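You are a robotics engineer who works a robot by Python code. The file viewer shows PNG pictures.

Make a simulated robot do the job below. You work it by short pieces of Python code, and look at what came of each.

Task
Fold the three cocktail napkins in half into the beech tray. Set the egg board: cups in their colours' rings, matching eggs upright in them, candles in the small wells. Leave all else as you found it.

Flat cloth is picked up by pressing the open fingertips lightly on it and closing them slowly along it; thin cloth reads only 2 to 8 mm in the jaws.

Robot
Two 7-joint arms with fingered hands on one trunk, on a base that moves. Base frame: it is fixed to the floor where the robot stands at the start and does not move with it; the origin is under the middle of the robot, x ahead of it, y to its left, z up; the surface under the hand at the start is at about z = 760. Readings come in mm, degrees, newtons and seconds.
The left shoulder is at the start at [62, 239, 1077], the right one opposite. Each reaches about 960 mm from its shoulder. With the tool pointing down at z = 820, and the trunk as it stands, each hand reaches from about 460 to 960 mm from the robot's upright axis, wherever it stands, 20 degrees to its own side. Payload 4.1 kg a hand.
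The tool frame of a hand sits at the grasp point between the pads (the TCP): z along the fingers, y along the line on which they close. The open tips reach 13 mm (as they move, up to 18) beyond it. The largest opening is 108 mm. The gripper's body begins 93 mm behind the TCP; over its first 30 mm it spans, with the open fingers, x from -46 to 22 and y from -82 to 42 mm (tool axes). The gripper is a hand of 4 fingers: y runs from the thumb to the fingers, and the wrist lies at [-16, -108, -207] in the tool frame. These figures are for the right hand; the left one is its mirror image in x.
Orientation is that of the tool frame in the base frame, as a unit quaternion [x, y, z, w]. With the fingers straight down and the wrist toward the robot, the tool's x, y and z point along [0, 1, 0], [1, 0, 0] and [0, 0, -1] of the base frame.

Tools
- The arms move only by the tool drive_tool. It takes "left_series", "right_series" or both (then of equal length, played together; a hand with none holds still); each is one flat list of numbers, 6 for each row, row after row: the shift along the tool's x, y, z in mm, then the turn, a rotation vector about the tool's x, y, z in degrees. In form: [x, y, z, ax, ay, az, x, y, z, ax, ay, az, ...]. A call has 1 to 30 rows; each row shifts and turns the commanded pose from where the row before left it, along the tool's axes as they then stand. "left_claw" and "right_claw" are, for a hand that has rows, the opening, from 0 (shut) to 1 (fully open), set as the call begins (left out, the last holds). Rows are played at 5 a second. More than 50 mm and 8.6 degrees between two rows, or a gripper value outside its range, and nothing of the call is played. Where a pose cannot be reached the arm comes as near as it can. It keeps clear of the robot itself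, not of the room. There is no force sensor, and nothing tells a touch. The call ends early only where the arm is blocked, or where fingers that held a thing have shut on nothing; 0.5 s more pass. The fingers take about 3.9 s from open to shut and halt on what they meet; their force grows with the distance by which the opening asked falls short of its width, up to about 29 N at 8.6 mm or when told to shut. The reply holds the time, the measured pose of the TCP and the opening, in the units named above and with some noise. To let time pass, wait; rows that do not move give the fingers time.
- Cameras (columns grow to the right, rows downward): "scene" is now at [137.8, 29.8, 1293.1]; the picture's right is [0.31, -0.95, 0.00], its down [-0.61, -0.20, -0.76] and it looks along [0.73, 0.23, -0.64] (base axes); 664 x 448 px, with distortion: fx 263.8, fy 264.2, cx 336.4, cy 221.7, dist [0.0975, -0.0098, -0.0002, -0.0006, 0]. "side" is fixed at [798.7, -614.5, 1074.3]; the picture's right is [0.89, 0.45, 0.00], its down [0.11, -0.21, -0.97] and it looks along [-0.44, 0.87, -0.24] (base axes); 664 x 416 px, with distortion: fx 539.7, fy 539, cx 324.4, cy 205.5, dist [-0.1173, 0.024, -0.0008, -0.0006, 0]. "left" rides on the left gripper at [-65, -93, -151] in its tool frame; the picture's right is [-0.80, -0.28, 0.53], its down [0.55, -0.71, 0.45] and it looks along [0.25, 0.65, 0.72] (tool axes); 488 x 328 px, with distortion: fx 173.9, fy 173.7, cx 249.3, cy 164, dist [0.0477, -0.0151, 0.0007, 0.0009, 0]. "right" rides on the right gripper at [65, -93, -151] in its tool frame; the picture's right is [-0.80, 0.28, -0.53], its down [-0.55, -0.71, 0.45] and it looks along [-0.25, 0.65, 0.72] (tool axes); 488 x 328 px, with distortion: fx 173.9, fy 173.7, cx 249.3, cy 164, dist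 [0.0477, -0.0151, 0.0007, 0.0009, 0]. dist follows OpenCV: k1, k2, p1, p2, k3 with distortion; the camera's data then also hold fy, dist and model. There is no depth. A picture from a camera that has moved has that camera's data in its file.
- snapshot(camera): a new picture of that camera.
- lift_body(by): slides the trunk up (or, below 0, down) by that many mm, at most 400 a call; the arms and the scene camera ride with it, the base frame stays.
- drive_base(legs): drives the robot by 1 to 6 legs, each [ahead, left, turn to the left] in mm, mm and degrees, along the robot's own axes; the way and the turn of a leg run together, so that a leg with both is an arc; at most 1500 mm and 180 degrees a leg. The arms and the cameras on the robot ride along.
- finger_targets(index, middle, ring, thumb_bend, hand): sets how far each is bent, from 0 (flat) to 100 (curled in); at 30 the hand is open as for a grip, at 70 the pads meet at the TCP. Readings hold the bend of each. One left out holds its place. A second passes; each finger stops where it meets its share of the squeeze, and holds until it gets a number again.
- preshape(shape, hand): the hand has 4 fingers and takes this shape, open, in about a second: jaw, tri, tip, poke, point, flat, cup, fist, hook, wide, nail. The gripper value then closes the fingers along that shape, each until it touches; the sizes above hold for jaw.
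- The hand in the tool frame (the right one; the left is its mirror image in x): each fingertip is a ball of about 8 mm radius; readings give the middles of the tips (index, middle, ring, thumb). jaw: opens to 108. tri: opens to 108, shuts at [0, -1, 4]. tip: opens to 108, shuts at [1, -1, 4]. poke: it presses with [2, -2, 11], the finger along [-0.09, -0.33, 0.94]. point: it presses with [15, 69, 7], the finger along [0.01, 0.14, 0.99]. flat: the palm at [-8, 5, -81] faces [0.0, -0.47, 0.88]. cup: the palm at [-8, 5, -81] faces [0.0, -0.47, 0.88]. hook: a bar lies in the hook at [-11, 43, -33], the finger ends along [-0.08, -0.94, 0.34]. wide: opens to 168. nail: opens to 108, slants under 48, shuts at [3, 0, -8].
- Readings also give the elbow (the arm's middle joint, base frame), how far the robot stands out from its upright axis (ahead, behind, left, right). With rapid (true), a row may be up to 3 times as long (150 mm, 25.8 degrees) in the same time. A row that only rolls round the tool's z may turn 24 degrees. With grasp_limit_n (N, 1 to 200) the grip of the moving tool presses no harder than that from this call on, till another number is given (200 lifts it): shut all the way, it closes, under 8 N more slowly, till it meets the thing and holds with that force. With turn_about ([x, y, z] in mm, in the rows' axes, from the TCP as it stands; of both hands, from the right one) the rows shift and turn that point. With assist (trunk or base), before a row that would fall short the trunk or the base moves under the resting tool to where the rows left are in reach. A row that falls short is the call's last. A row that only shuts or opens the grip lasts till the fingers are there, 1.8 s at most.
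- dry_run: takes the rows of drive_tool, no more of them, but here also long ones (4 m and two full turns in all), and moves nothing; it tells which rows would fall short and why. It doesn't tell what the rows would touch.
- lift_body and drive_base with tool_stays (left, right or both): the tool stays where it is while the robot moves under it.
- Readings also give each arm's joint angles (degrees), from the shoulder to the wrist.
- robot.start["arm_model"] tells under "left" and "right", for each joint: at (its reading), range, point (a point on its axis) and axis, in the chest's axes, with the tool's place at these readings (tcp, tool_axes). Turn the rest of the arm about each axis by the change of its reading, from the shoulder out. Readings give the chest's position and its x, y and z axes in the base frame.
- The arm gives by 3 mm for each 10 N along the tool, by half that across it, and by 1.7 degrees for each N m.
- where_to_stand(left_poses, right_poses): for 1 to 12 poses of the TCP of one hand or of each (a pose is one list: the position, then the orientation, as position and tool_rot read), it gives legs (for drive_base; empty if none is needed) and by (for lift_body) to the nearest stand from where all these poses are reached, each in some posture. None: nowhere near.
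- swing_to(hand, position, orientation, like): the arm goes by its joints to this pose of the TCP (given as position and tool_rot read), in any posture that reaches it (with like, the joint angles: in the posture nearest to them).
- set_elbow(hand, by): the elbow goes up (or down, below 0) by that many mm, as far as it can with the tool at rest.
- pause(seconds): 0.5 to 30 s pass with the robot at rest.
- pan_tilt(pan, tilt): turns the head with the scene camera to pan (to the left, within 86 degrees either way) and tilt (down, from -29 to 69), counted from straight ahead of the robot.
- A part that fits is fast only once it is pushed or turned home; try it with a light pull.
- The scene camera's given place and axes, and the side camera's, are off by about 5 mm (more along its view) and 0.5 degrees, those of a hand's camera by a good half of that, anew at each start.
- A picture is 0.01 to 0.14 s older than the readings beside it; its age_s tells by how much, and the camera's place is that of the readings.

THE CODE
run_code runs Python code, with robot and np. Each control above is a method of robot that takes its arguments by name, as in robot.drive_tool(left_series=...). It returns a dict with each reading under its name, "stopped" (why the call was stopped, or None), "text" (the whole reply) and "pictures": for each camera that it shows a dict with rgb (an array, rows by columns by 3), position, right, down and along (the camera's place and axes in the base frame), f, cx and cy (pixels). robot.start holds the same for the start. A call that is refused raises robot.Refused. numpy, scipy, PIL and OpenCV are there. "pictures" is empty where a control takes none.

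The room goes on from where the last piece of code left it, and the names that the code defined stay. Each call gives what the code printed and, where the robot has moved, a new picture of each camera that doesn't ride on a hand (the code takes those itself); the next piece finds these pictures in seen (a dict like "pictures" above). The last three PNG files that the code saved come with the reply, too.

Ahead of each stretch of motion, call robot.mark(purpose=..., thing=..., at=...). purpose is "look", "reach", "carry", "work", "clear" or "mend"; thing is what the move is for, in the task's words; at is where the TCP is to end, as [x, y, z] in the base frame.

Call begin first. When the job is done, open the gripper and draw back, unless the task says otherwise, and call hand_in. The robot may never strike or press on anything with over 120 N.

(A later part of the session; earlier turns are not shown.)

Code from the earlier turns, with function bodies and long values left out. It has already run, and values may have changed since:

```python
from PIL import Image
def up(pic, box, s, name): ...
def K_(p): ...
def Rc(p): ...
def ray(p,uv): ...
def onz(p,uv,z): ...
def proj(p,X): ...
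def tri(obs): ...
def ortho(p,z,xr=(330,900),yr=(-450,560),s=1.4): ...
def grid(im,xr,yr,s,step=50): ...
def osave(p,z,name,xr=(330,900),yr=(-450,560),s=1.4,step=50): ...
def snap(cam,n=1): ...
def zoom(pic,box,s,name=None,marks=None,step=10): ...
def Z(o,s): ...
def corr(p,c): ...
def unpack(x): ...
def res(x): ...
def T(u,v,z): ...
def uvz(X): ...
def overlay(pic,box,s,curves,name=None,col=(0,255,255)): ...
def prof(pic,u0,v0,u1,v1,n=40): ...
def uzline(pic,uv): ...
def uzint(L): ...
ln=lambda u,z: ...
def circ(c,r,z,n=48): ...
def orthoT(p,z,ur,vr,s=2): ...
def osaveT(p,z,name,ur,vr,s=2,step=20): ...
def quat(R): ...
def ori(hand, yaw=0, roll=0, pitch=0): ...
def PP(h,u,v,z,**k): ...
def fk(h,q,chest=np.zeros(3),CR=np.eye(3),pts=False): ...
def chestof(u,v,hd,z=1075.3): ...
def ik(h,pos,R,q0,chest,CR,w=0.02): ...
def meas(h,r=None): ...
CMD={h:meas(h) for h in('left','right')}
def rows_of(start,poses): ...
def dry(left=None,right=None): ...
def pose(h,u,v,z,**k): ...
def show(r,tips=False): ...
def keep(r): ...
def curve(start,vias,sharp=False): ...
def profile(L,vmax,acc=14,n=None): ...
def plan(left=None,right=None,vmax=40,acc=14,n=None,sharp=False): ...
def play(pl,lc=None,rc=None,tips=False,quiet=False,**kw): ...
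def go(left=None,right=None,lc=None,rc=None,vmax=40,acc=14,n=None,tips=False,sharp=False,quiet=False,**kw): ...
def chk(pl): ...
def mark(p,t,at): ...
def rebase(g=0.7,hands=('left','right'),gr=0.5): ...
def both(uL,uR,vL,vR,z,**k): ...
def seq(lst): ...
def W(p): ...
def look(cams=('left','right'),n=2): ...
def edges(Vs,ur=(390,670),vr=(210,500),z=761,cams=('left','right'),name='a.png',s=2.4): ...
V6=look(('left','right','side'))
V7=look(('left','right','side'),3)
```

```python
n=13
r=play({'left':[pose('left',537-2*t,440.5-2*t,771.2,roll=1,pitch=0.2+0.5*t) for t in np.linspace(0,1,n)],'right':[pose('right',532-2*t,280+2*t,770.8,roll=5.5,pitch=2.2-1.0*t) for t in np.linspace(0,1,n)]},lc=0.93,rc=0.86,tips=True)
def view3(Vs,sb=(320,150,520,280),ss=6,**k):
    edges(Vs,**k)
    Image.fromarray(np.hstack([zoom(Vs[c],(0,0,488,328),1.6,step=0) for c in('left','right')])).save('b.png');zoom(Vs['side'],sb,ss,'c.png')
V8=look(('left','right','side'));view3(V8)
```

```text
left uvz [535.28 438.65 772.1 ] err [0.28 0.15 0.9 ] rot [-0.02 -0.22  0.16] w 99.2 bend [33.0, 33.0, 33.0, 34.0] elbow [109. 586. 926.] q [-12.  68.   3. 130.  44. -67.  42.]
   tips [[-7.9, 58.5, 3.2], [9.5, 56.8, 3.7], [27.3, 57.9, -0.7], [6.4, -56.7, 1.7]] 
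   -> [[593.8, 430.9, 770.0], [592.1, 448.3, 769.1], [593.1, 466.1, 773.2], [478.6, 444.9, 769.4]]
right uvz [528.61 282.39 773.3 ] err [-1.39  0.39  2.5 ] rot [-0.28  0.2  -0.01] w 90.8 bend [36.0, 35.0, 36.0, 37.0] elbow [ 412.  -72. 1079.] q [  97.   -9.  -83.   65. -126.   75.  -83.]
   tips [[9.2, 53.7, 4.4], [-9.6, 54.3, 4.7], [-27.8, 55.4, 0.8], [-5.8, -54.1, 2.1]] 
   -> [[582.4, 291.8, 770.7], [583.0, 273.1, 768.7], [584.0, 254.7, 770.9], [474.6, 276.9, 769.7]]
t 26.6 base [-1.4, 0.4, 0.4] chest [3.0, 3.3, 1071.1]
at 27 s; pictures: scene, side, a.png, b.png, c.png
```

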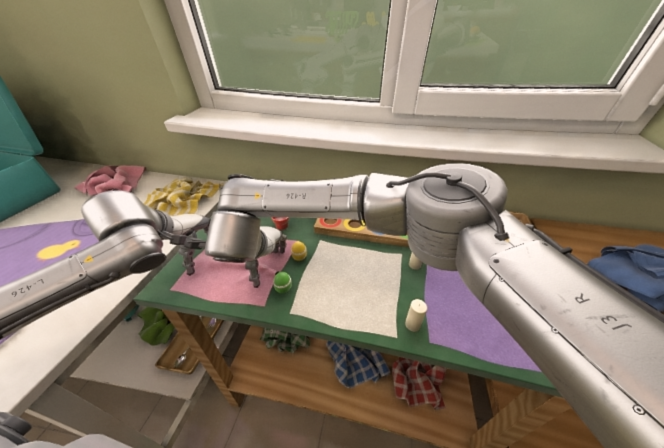

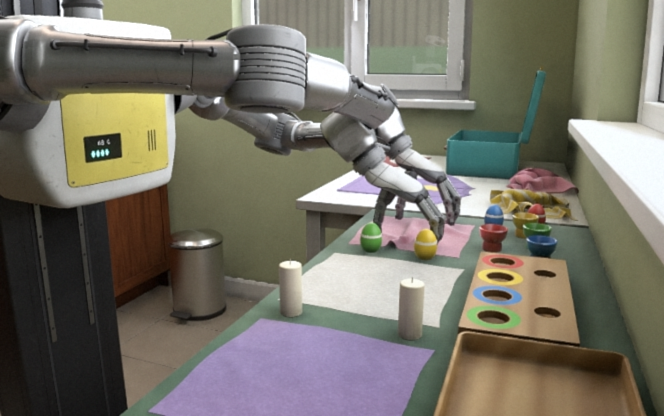

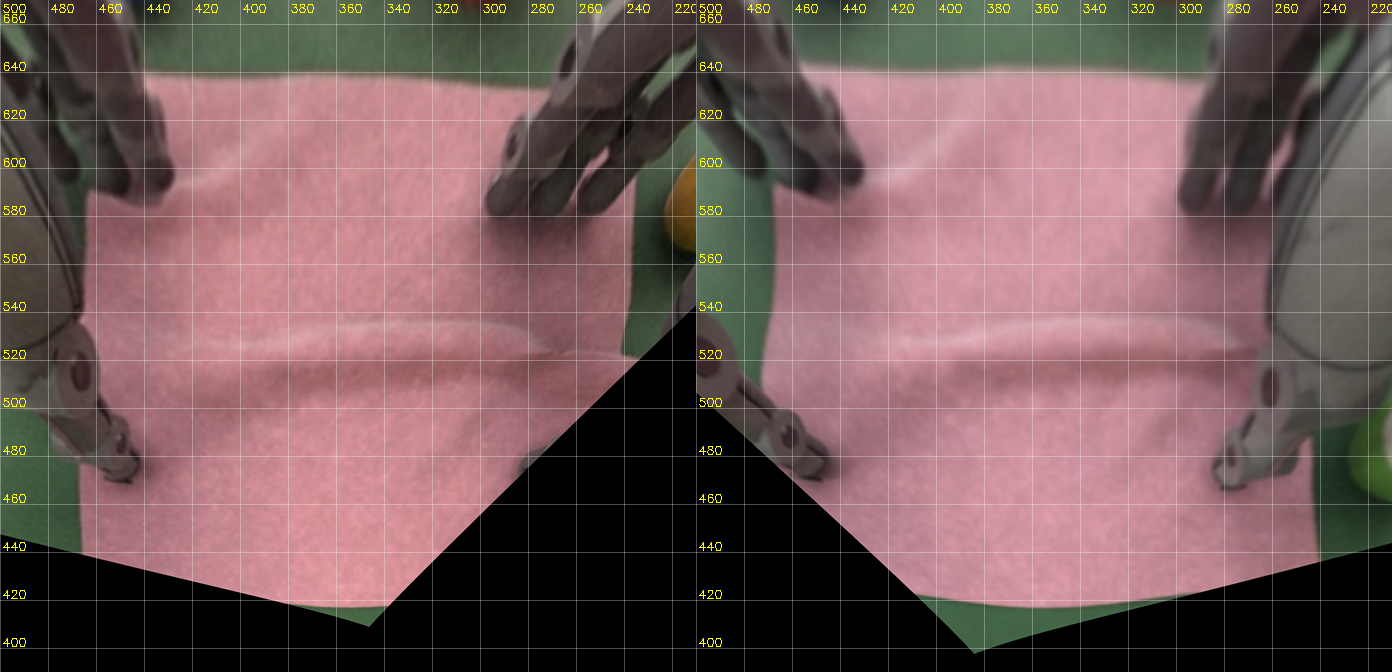

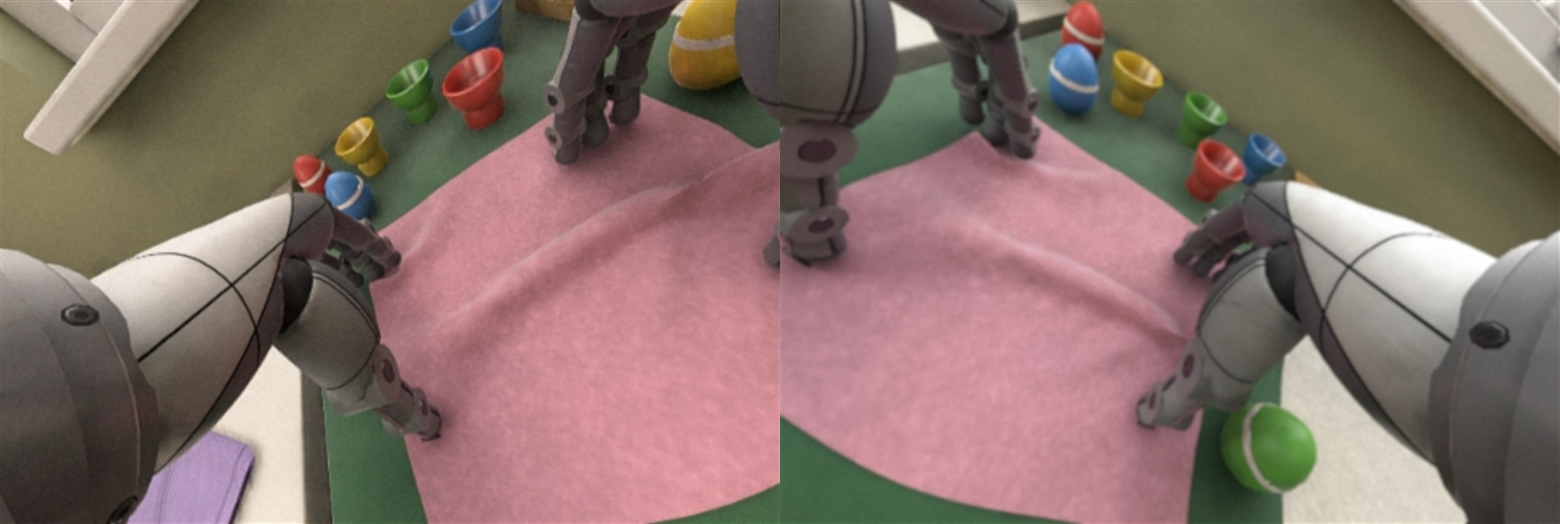

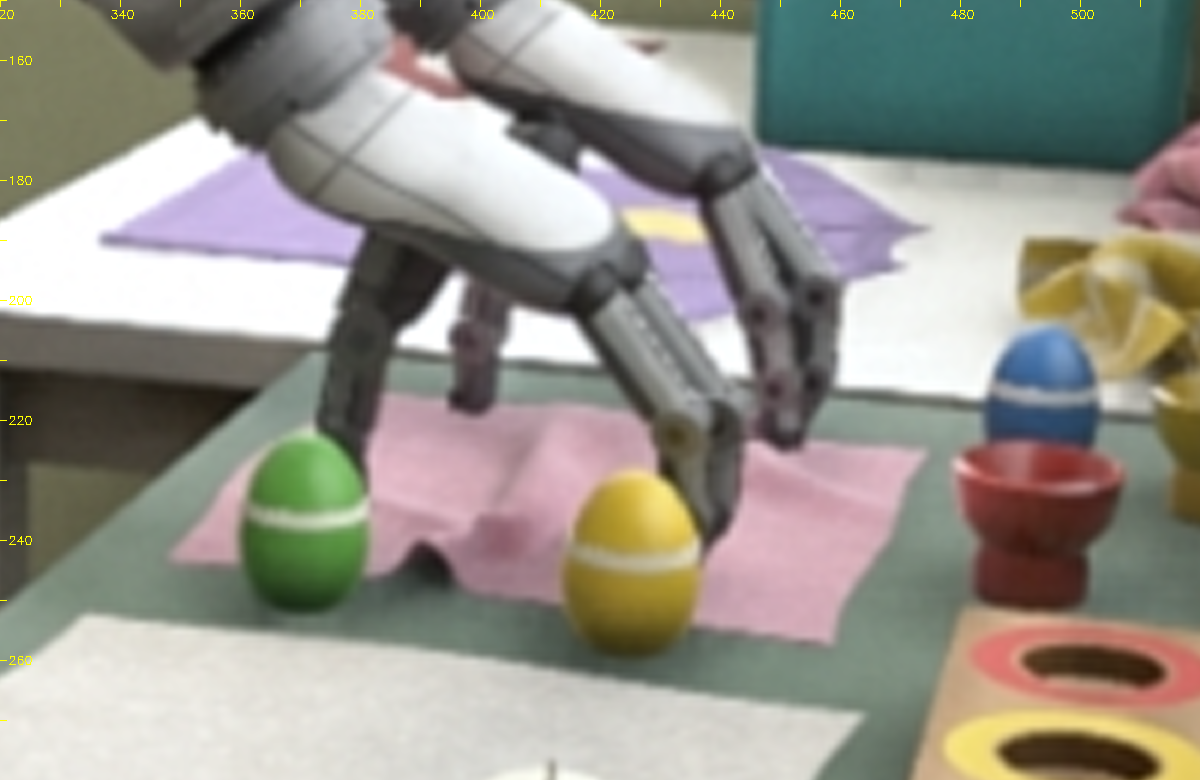

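```python
mark('mend','pink cocktail napkin',T(533,282,771))
zs=[4,6,6,6,6,6,6,6,6,5,2,0,0]
L=[pose('left',535,438.5-3*min(1,i/6),771.5+dz,roll=1+1.5*min(1,i/6),pitch=1.0) for i,dz in enumerate(zs)]
Rr=[pose('right',530+3*min(1,i/6),282-4*min(1,i/6),771.1+dz,roll=5.5-0.5*min(1,i/6),pitch=1.4) for i,dz in enumerate(zs)]
print(robot.dry_run(left_series=rows_of(CMD['left'],L),right_series=rows_of(CMD['right'],Rr))['text'][:100])
r=play({'left':L,'right':Rr},lc=0.46,rc=0.42,tips=True)
V9=look(('left','right','side','scene'));view3(V9,cams=('left','right','scene'),s=1.8)
```

```text
every row is in reach
left fingertips at the last pose, as now bent (base frame): [[545.0, 487.0, 76
left uvz [534.42 435.22 773.1 ] err [-0.58 -0.28  1.6 ] rot [-0.08 -0.24  0.14] w 48.8 bend [51.0, 51.0, 51.0, 52.0] elbow [106. 585. 924.] q [-12.  67.   4. 130.  45. -66.  42.]
   tips [[-9.5, 33.1, 3.6], [10.1, 32.6, 4.8], [28.0, 32.9, -0.1], [2.4, -32.5, 3.0]] 
   -> [[567.6, 425.7, 770.6], [567.1, 445.2, 768.6], [567.2, 463.3, 772.7], [502.0, 437.4, 769.3]]
right uvz [531.76 277.84 773.6 ] err [-1.24 -0.16  2.5 ] rot [ 0.45 -0.02 -0.09] w 45.6 bend [53.0, 53.0, 53.0, 53.0] elbow [ 414.  -77. 1080.] q [  97.   -8.  -83.   66. -126.   75.  -82.]
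   tips [[9.9, 29.2, 3.9], [-10.5, 29.2, 3.9], [-28.0, 31.2, 0.9], [-3.6, -30.3, 3.6]] 
   -> [[561.1, 288.0, 771.4], [561.0, 267.6, 769.4], [562.9, 249.9, 770.8], [501.5, 274.7, 768.9]]
t 29.4 base [-1.4, 0.4, 0.4] chest [2.9, 3.3, 1071.2]
at 29 s; pictures: scene, side, a.png, b.png, c.png
```

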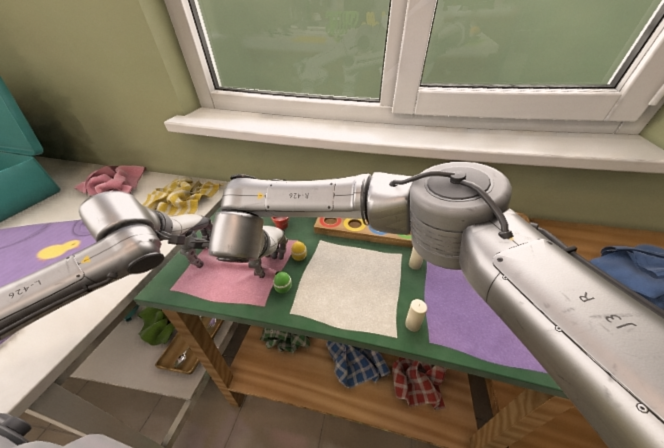

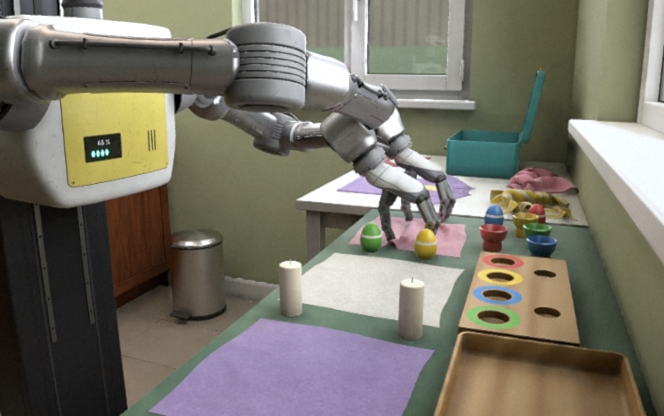

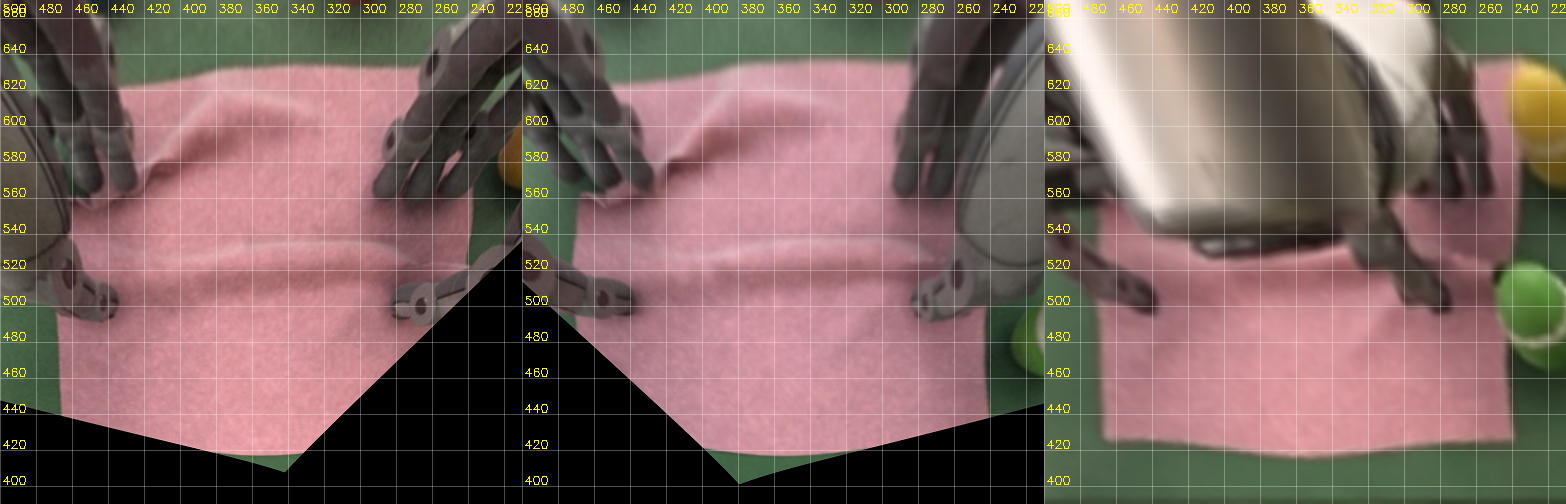

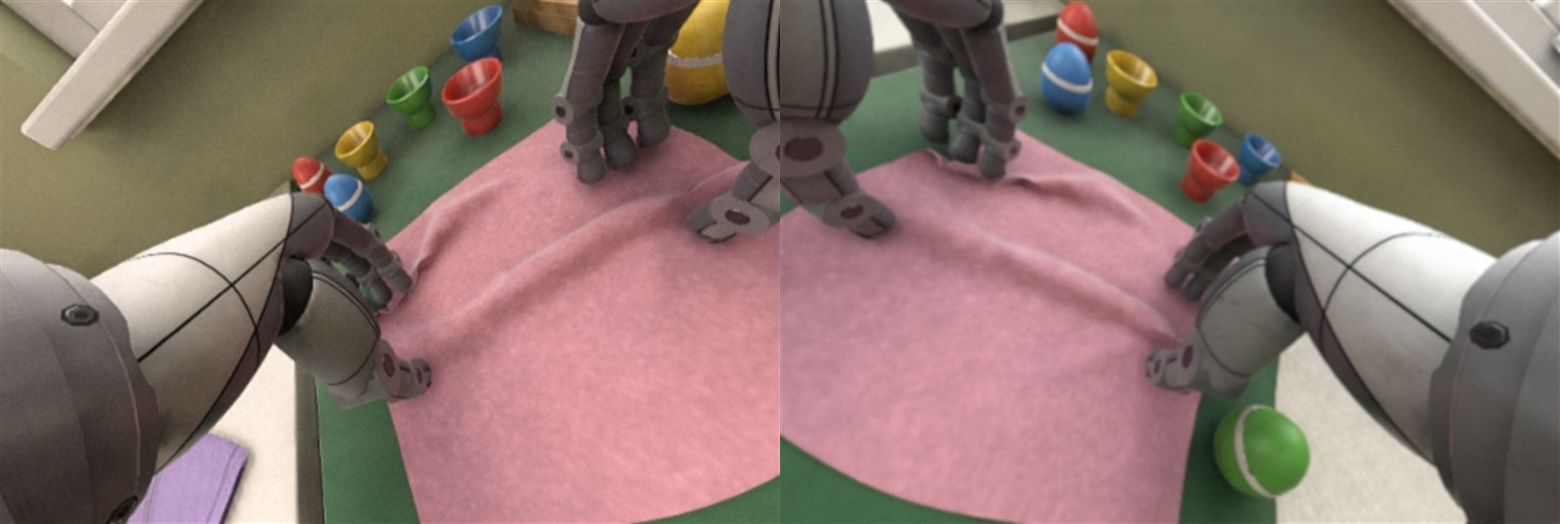

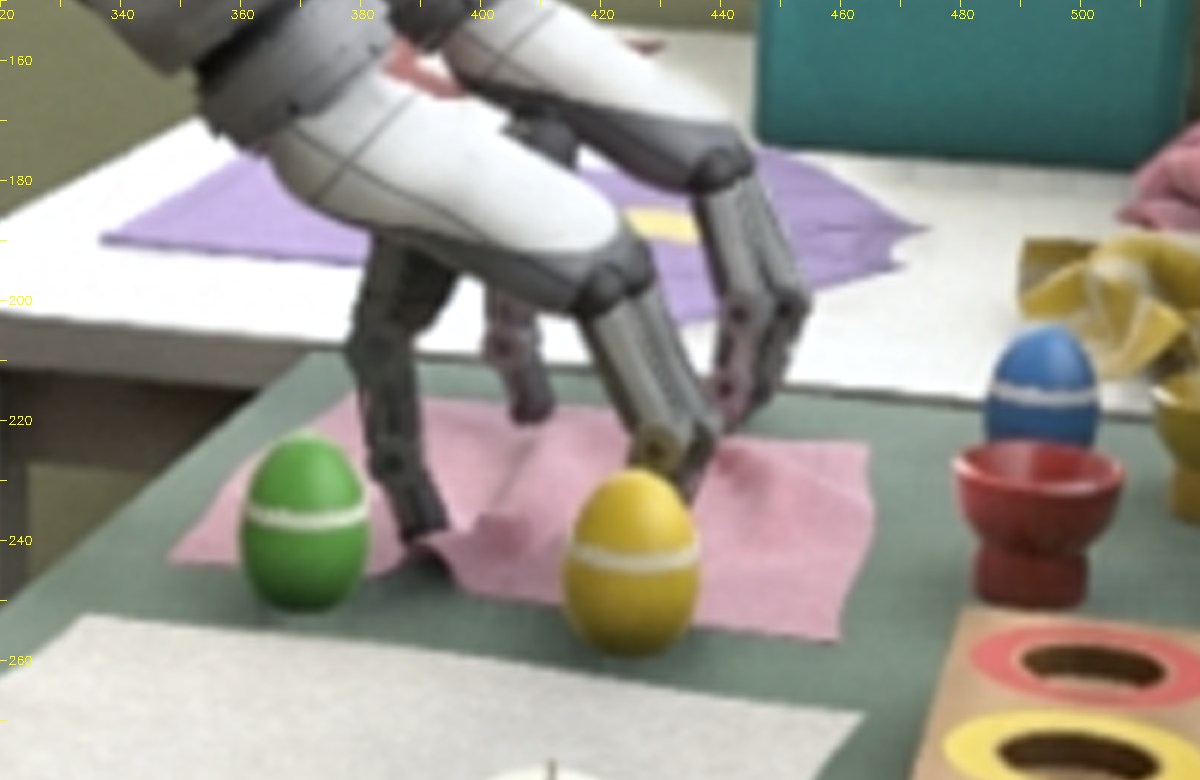

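```python
V9=look(('left','right'),4)
zoom(V9['left'],(215,110,335,230),9,'a.png');zoom(V9['right'],(60,60,240,170),8,'b.png');edges(V9,ur=(500,660),vr=(360,490),s=5,name='c.png')
```

```text
at 29 s; pictures: a.png, b.png, c.png
```

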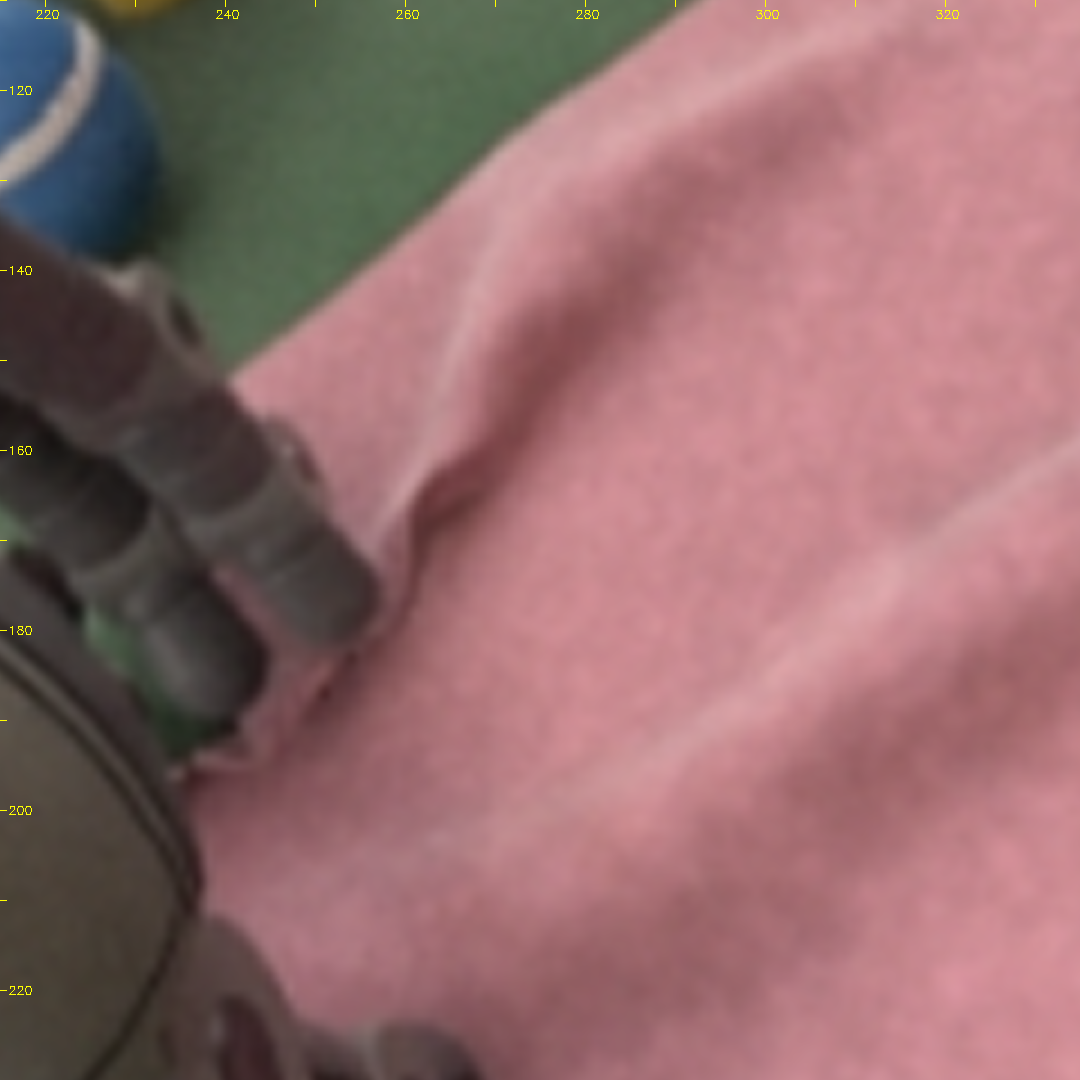

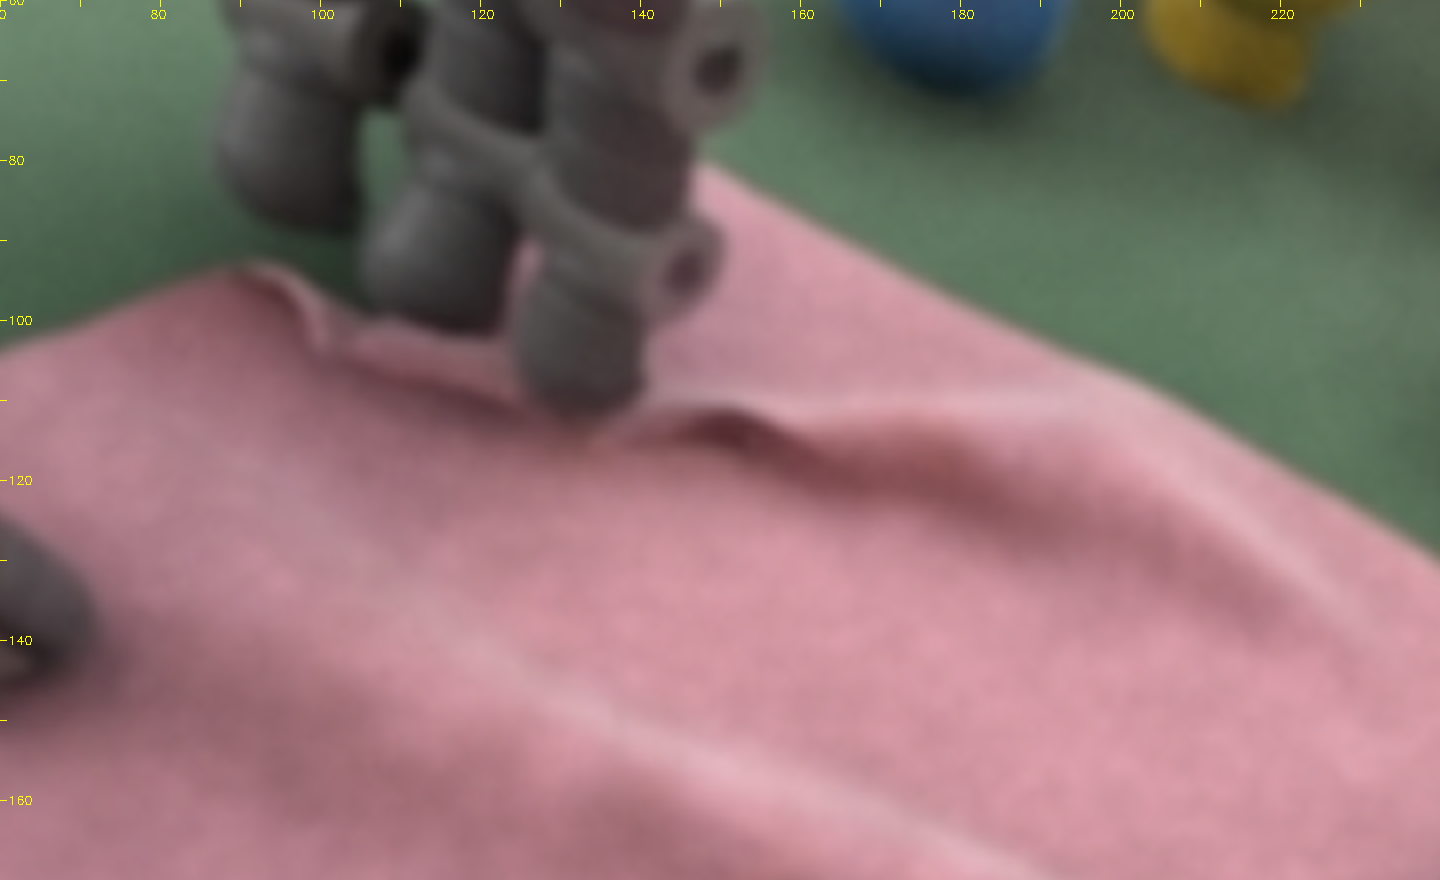

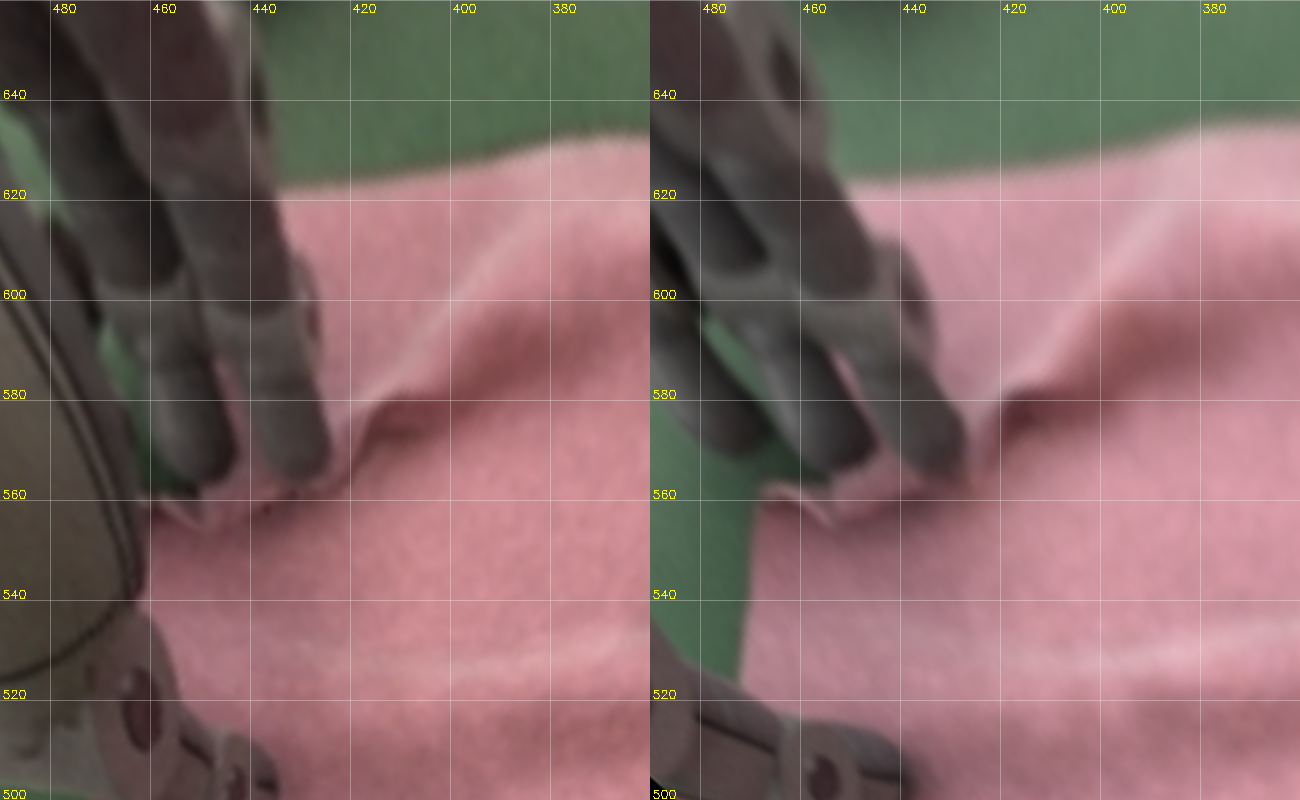

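```python
mark('mend','pink cocktail napkin',T(545,437,786))
L=[pose('left',535+11*t,435.5+4*t,771.7,roll=2.5,pitch=1.0) for t in np.linspace(0.2,1,5)]+[pose('left',546,439.5,771.7+dz,roll=2.5,pitch=1.0) for dz in(3,9,14,16)]
r=play({'left':L},lc=0.67,tips=True)
V10=look(('left','right','side'));view3(V10)
```

```text
left uvz [545.86 438.85 787.6 ] err [-0.14 -0.65 -0.1 ] rot [-0.07 -0.08  0.14] w 68.0 bend [44.0, 45.0, 45.0, 46.0] elbow [118. 589. 934.] q [-10.  69.   4. 129.  48. -67.  42.]
   tips [[-8.5, 42.8, 5.2], [10.1, 42.6, 4.9], [28.0, 42.3, 0.0], [4.6, -41.3, 3.1]] 
   -> [[588.8, 430.3, 783.6], [588.5, 448.9, 783.1], [588.1, 467.0, 787.1], [504.6, 443.2, 783.5]]
right uvz [532.05 277.81 773.8 ] err [-0.95 -0.19  2.7 ] rot [ 0.29  0.15 -0.01] w 45.6 bend [53.0, 53.0, 53.0, 53.0] elbow [ 414.  -77. 1081.] q [  97.   -8.  -83.   66. -126.   75.  -82.]
   tips [[9.9, 29.2, 3.9], [-10.5, 29.2, 3.9], [-28.0, 31.2, 0.9], [-3.3, -31.1, 2.4]] 
   -> [[561.3, 288.0, 771.5], [561.3, 267.6, 769.6], [563.3, 249.9, 771.0], [501.0, 274.8, 770.4]]
t 31.6 base [-1.4, 0.4, 0.4] chest [3.2, 3.4, 1071.1]
at 32 s; pictures: scene, side, a.png, b.png, c.png
```

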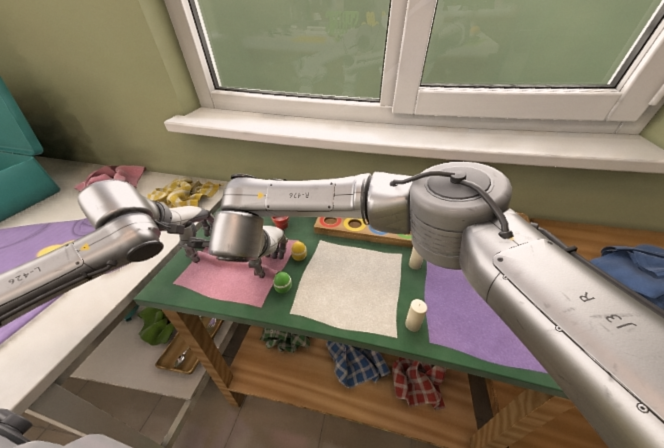

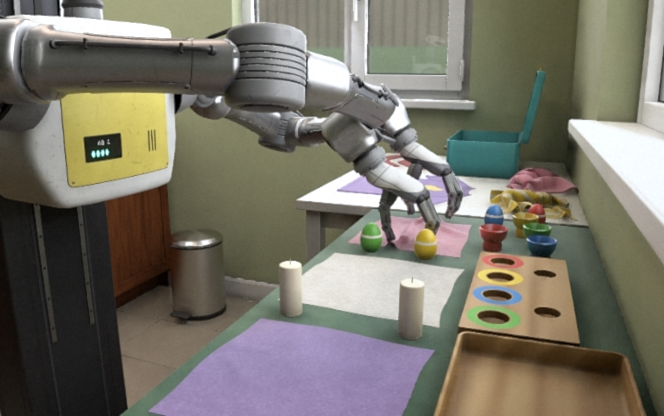

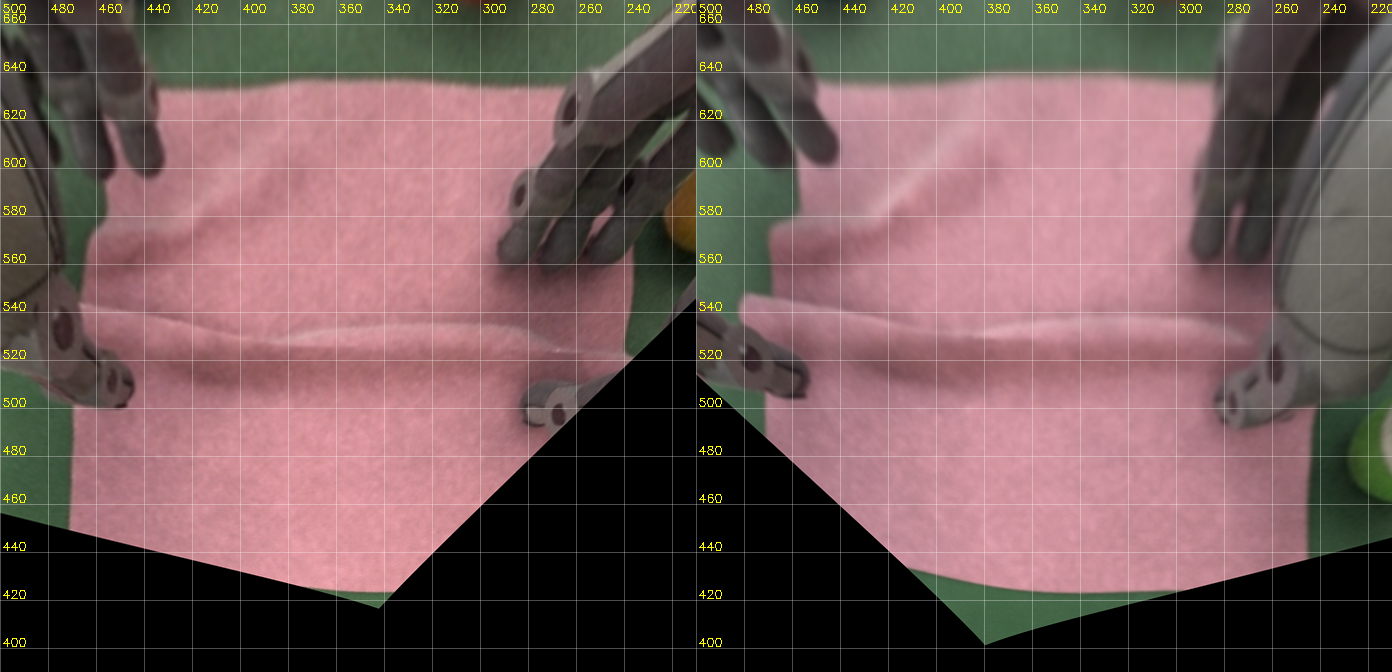

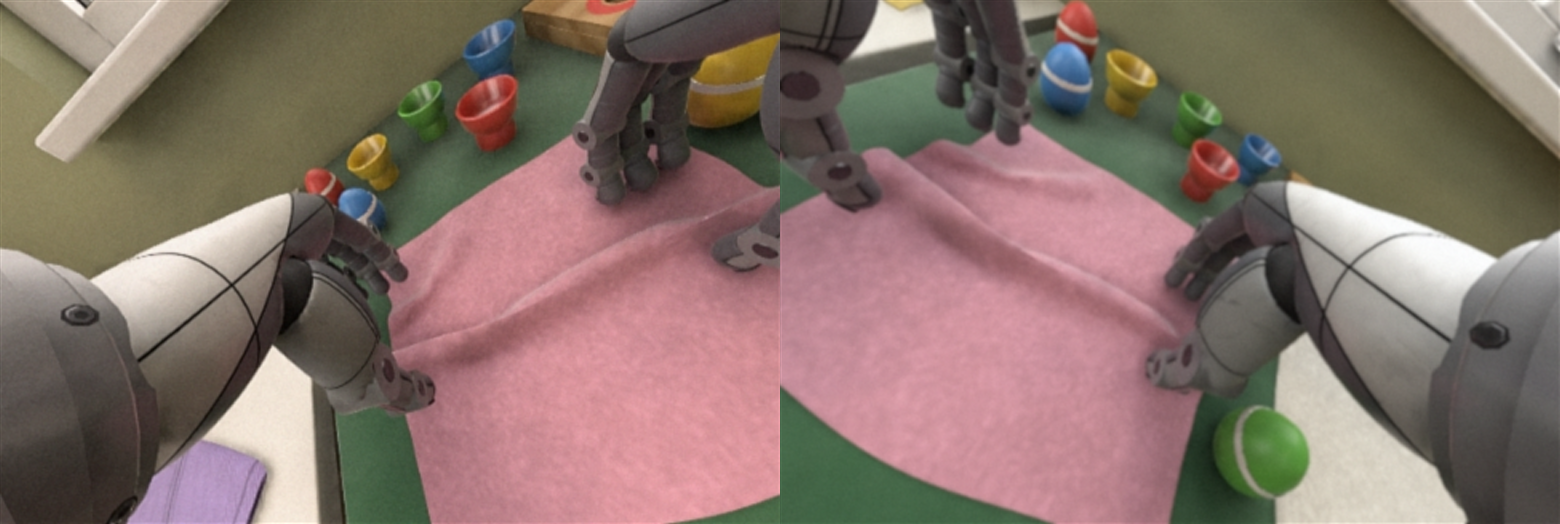

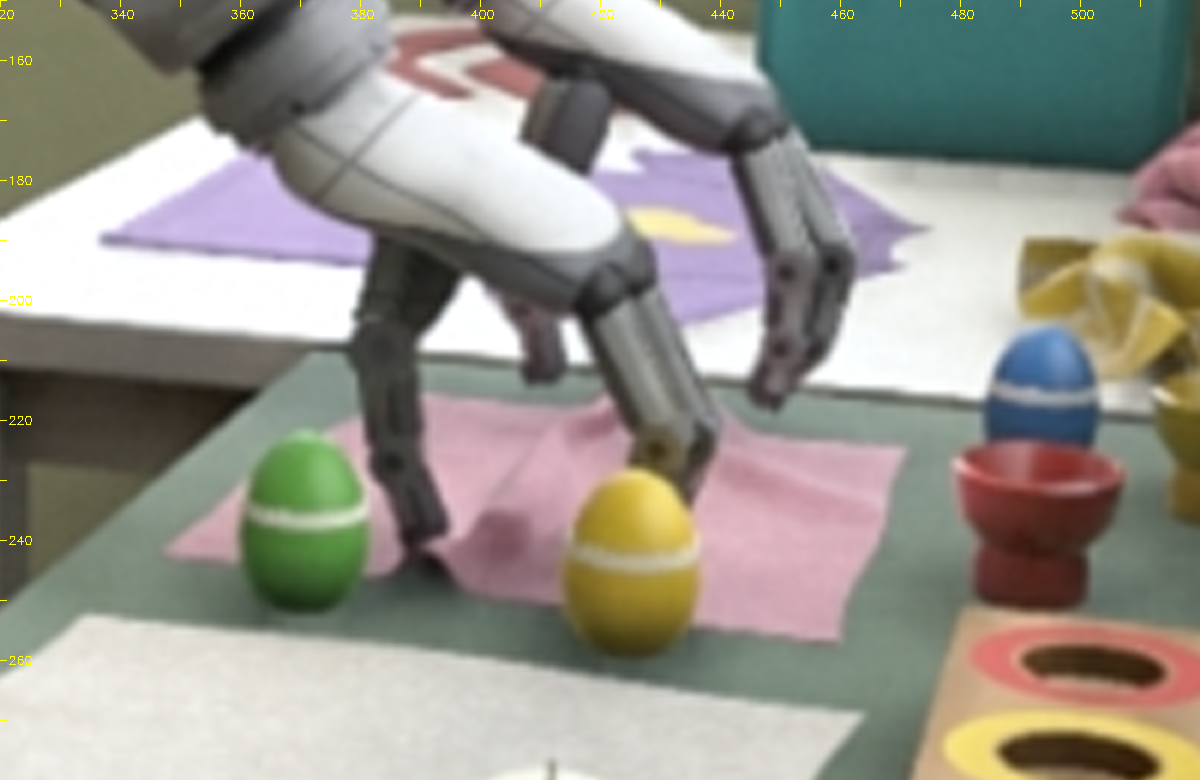

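```python
mark('mend','pink cocktail napkin',T(540,434,772))
play(plan([pose('left',545,434,771.8,roll=3,pitch=1.0)],n=4,acc=3,vmax=6),quiet=True)
dl=[0,0,0,0,-1,-2,-3,-4,-5,-6]
L=[pose('left',545+d,434,771.8,roll=3,pitch=1.0) for d in dl]
Rr=[pose('right',533+d*.6,278,771.0,roll=5,pitch=1.4) for d in dl]
r=play({'left':L,'right':Rr},lc=1,rc=0.72,tips=True)
V11=look(('left','right','side','scene'));view3(V11,cams=('left','right','scene'),s=1.8)
```

```text
left uvz [539.05 433.33 771.8 ] err [ 0.05 -0.67  0.  ] rot [-0.22 -0.04  0.13] w 105.6 bend [30.0, 30.0, 30.0, 31.0] elbow [111. 585. 922.] q [-11.  67.   3. 129.  45. -66.  42.]
   tips [[-9.1, 61.2, 3.3], [9.8, 61.6, 3.8], [27.4, 62.0, 0.8], [7.6, -61.1, 2.2]] 
   -> [[600.3, 424.3, 770.1], [600.7, 443.1, 768.6], [601.0, 460.8, 770.6], [478.0, 440.6, 768.1]]
right uvz [528.56 278.07 773.5 ] err [-0.84  0.07  2.5 ] rot [-0.02  0.33 -0.  ] w 75.6 bend [42.0, 41.0, 41.0, 42.0] elbow [ 413.  -76. 1081.] q [  97.   -9.  -83.   66. -126.   75.  -82.]
   tips [[8.0, 45.8, 4.2], [-9.7, 47.1, 4.5], [-28.0, 47.1, 1.3], [-5.7, -45.3, 3.3]] 
   -> [[574.4, 286.3, 770.9], [575.7, 268.7, 769.1], [575.7, 250.2, 770.7], [483.3, 272.8, 768.9]]
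t 36.2 base [-1.4, 0.4, 0.4] chest [3.1, 3.2, 1071.1]
at 36 s; pictures: scene, side, a.png, b.png, c.png
```

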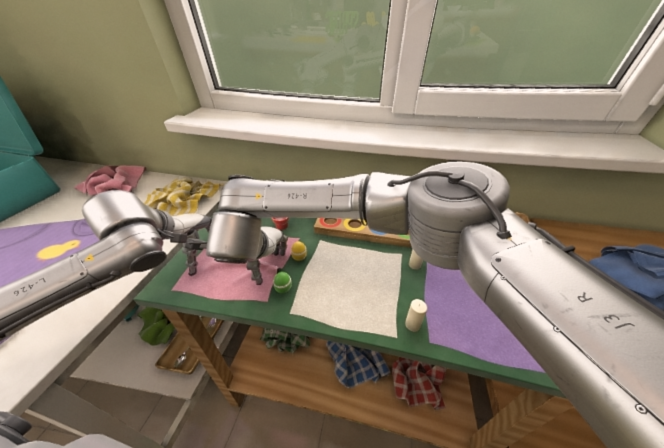

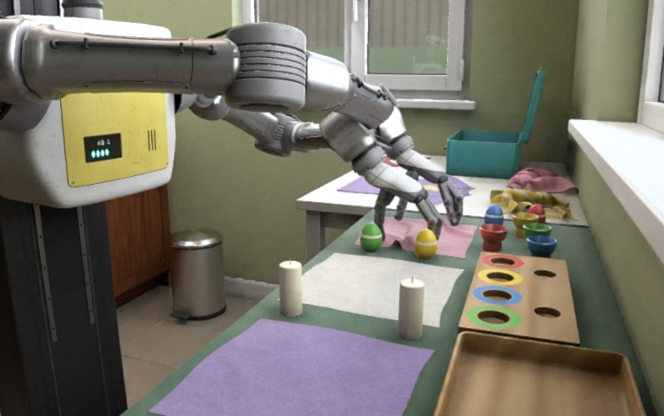

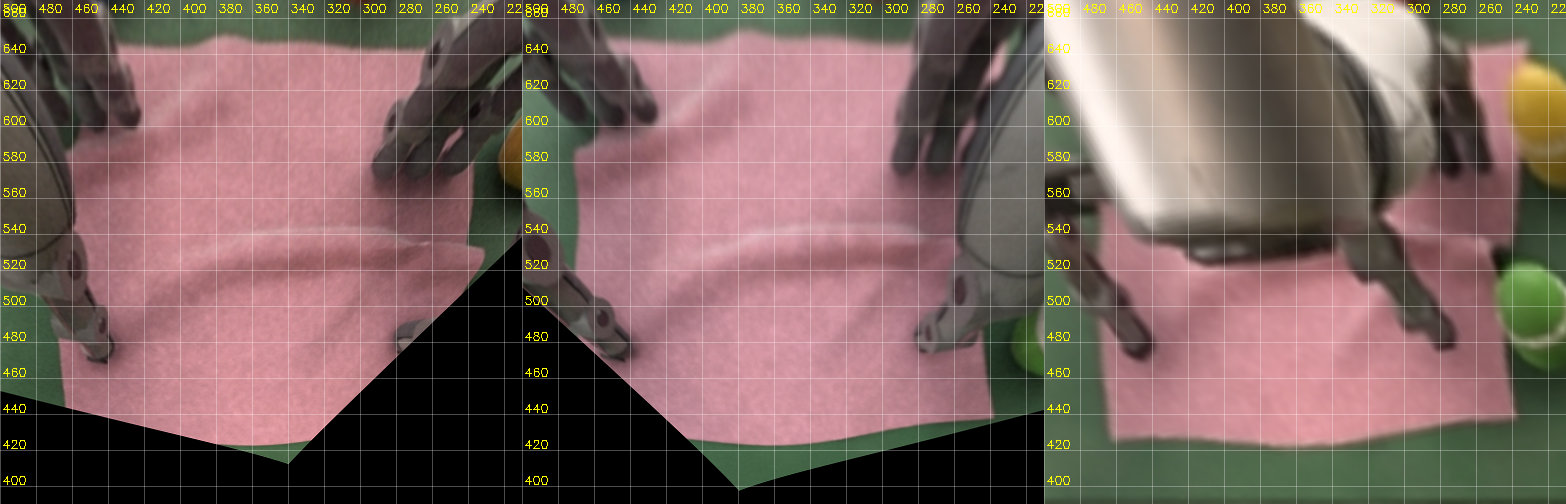

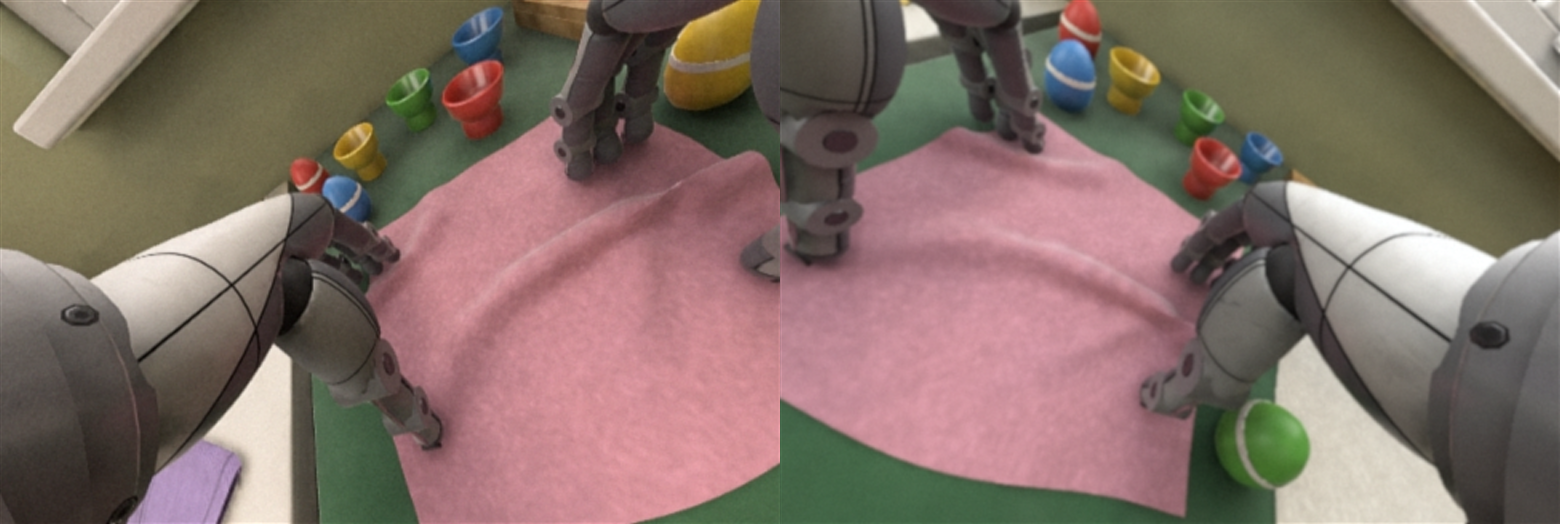

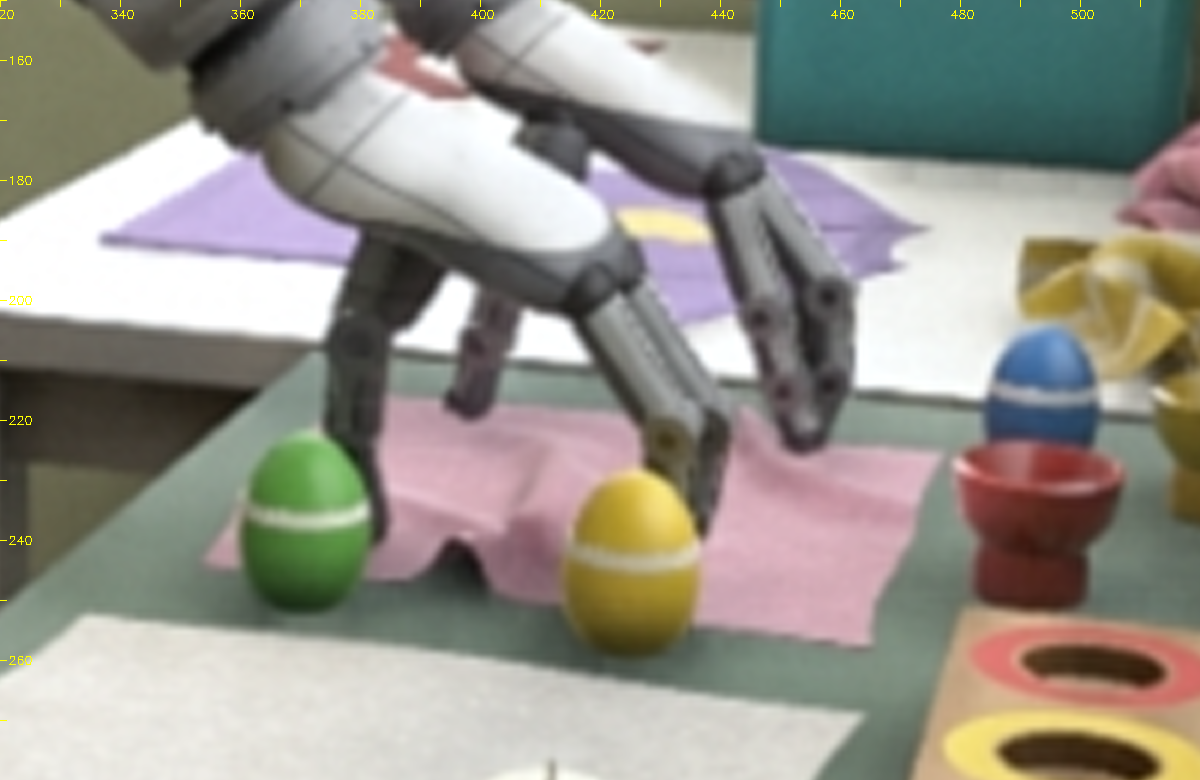

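```python
mark('mend','pink cocktail napkin',T(532,291,772))
play(plan([pose('left',540,435,790,roll=3,pitch=1.0)],[pose('right',531,281,789,roll=6,pitch=1.0)],n=3),quiet=True)
pl=plan([pose('left',541,439,788,roll=2.5,pitch=1.0)],[pose('right',533,291,787,roll=9,pitch=1.0)],n=11,acc=3,vmax=6)
print(robot.dry_run(left_series=rows_of(CMD['left'],pl['left']),right_series=rows_of(CMD['right'],pl['right']))['text'][:100])
r=play(pl,lc=0.42,rc=0.40,tips=True)
```

```text
every row is in reach
left fingertips at the last pose, as now bent (base frame): [[555.0, 490.0, 78
left uvz [540.09 438.45 788.1 ] err [-0.91 -0.55  0.1 ] rot [-0.23  0.09  0.14] w 45.2 bend [54.0, 54.0, 53.0, 53.0] elbow [113. 589. 935.] q [-11.  69.   5. 129.  48. -67.  42.]
   tips [[-8.3, 29.7, 3.9], [9.9, 29.6, 4.7], [28.0, 30.6, 1.3], [2.7, -31.3, 3.0]] 
   -> [[569.9, 430.1, 785.1], [569.7, 448.2, 783.4], [570.6, 466.5, 786.0], [508.8, 440.9, 784.5]]
right uvz [532.76 290.3  788.8 ] err [-0.24 -0.7   1.8 ] rot [-0.12  0.04  0.1 ] w 43.6 bend [54.0, 54.0, 54.0, 54.0] elbow [ 416.  -80. 1085.] q [  98.   -8.  -82.   66. -126.   73.  -81.]
   tips [[8.2, 29.2, 3.9], [-9.9, 29.3, 3.9], [-27.5, 30.0, 0.2], [-1.6, -29.9, 3.4]] 
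   -> [[562.0, 299.0, 786.7], [562.1, 281.1, 783.9], [562.8, 263.1, 784.9], [502.9, 289.3, 784.7]]
t 39.8 base [-1.4, 0.4, 0.4] chest [3.2, 3.5, 1071.1]
at 40 s; pictures: scene, side
```

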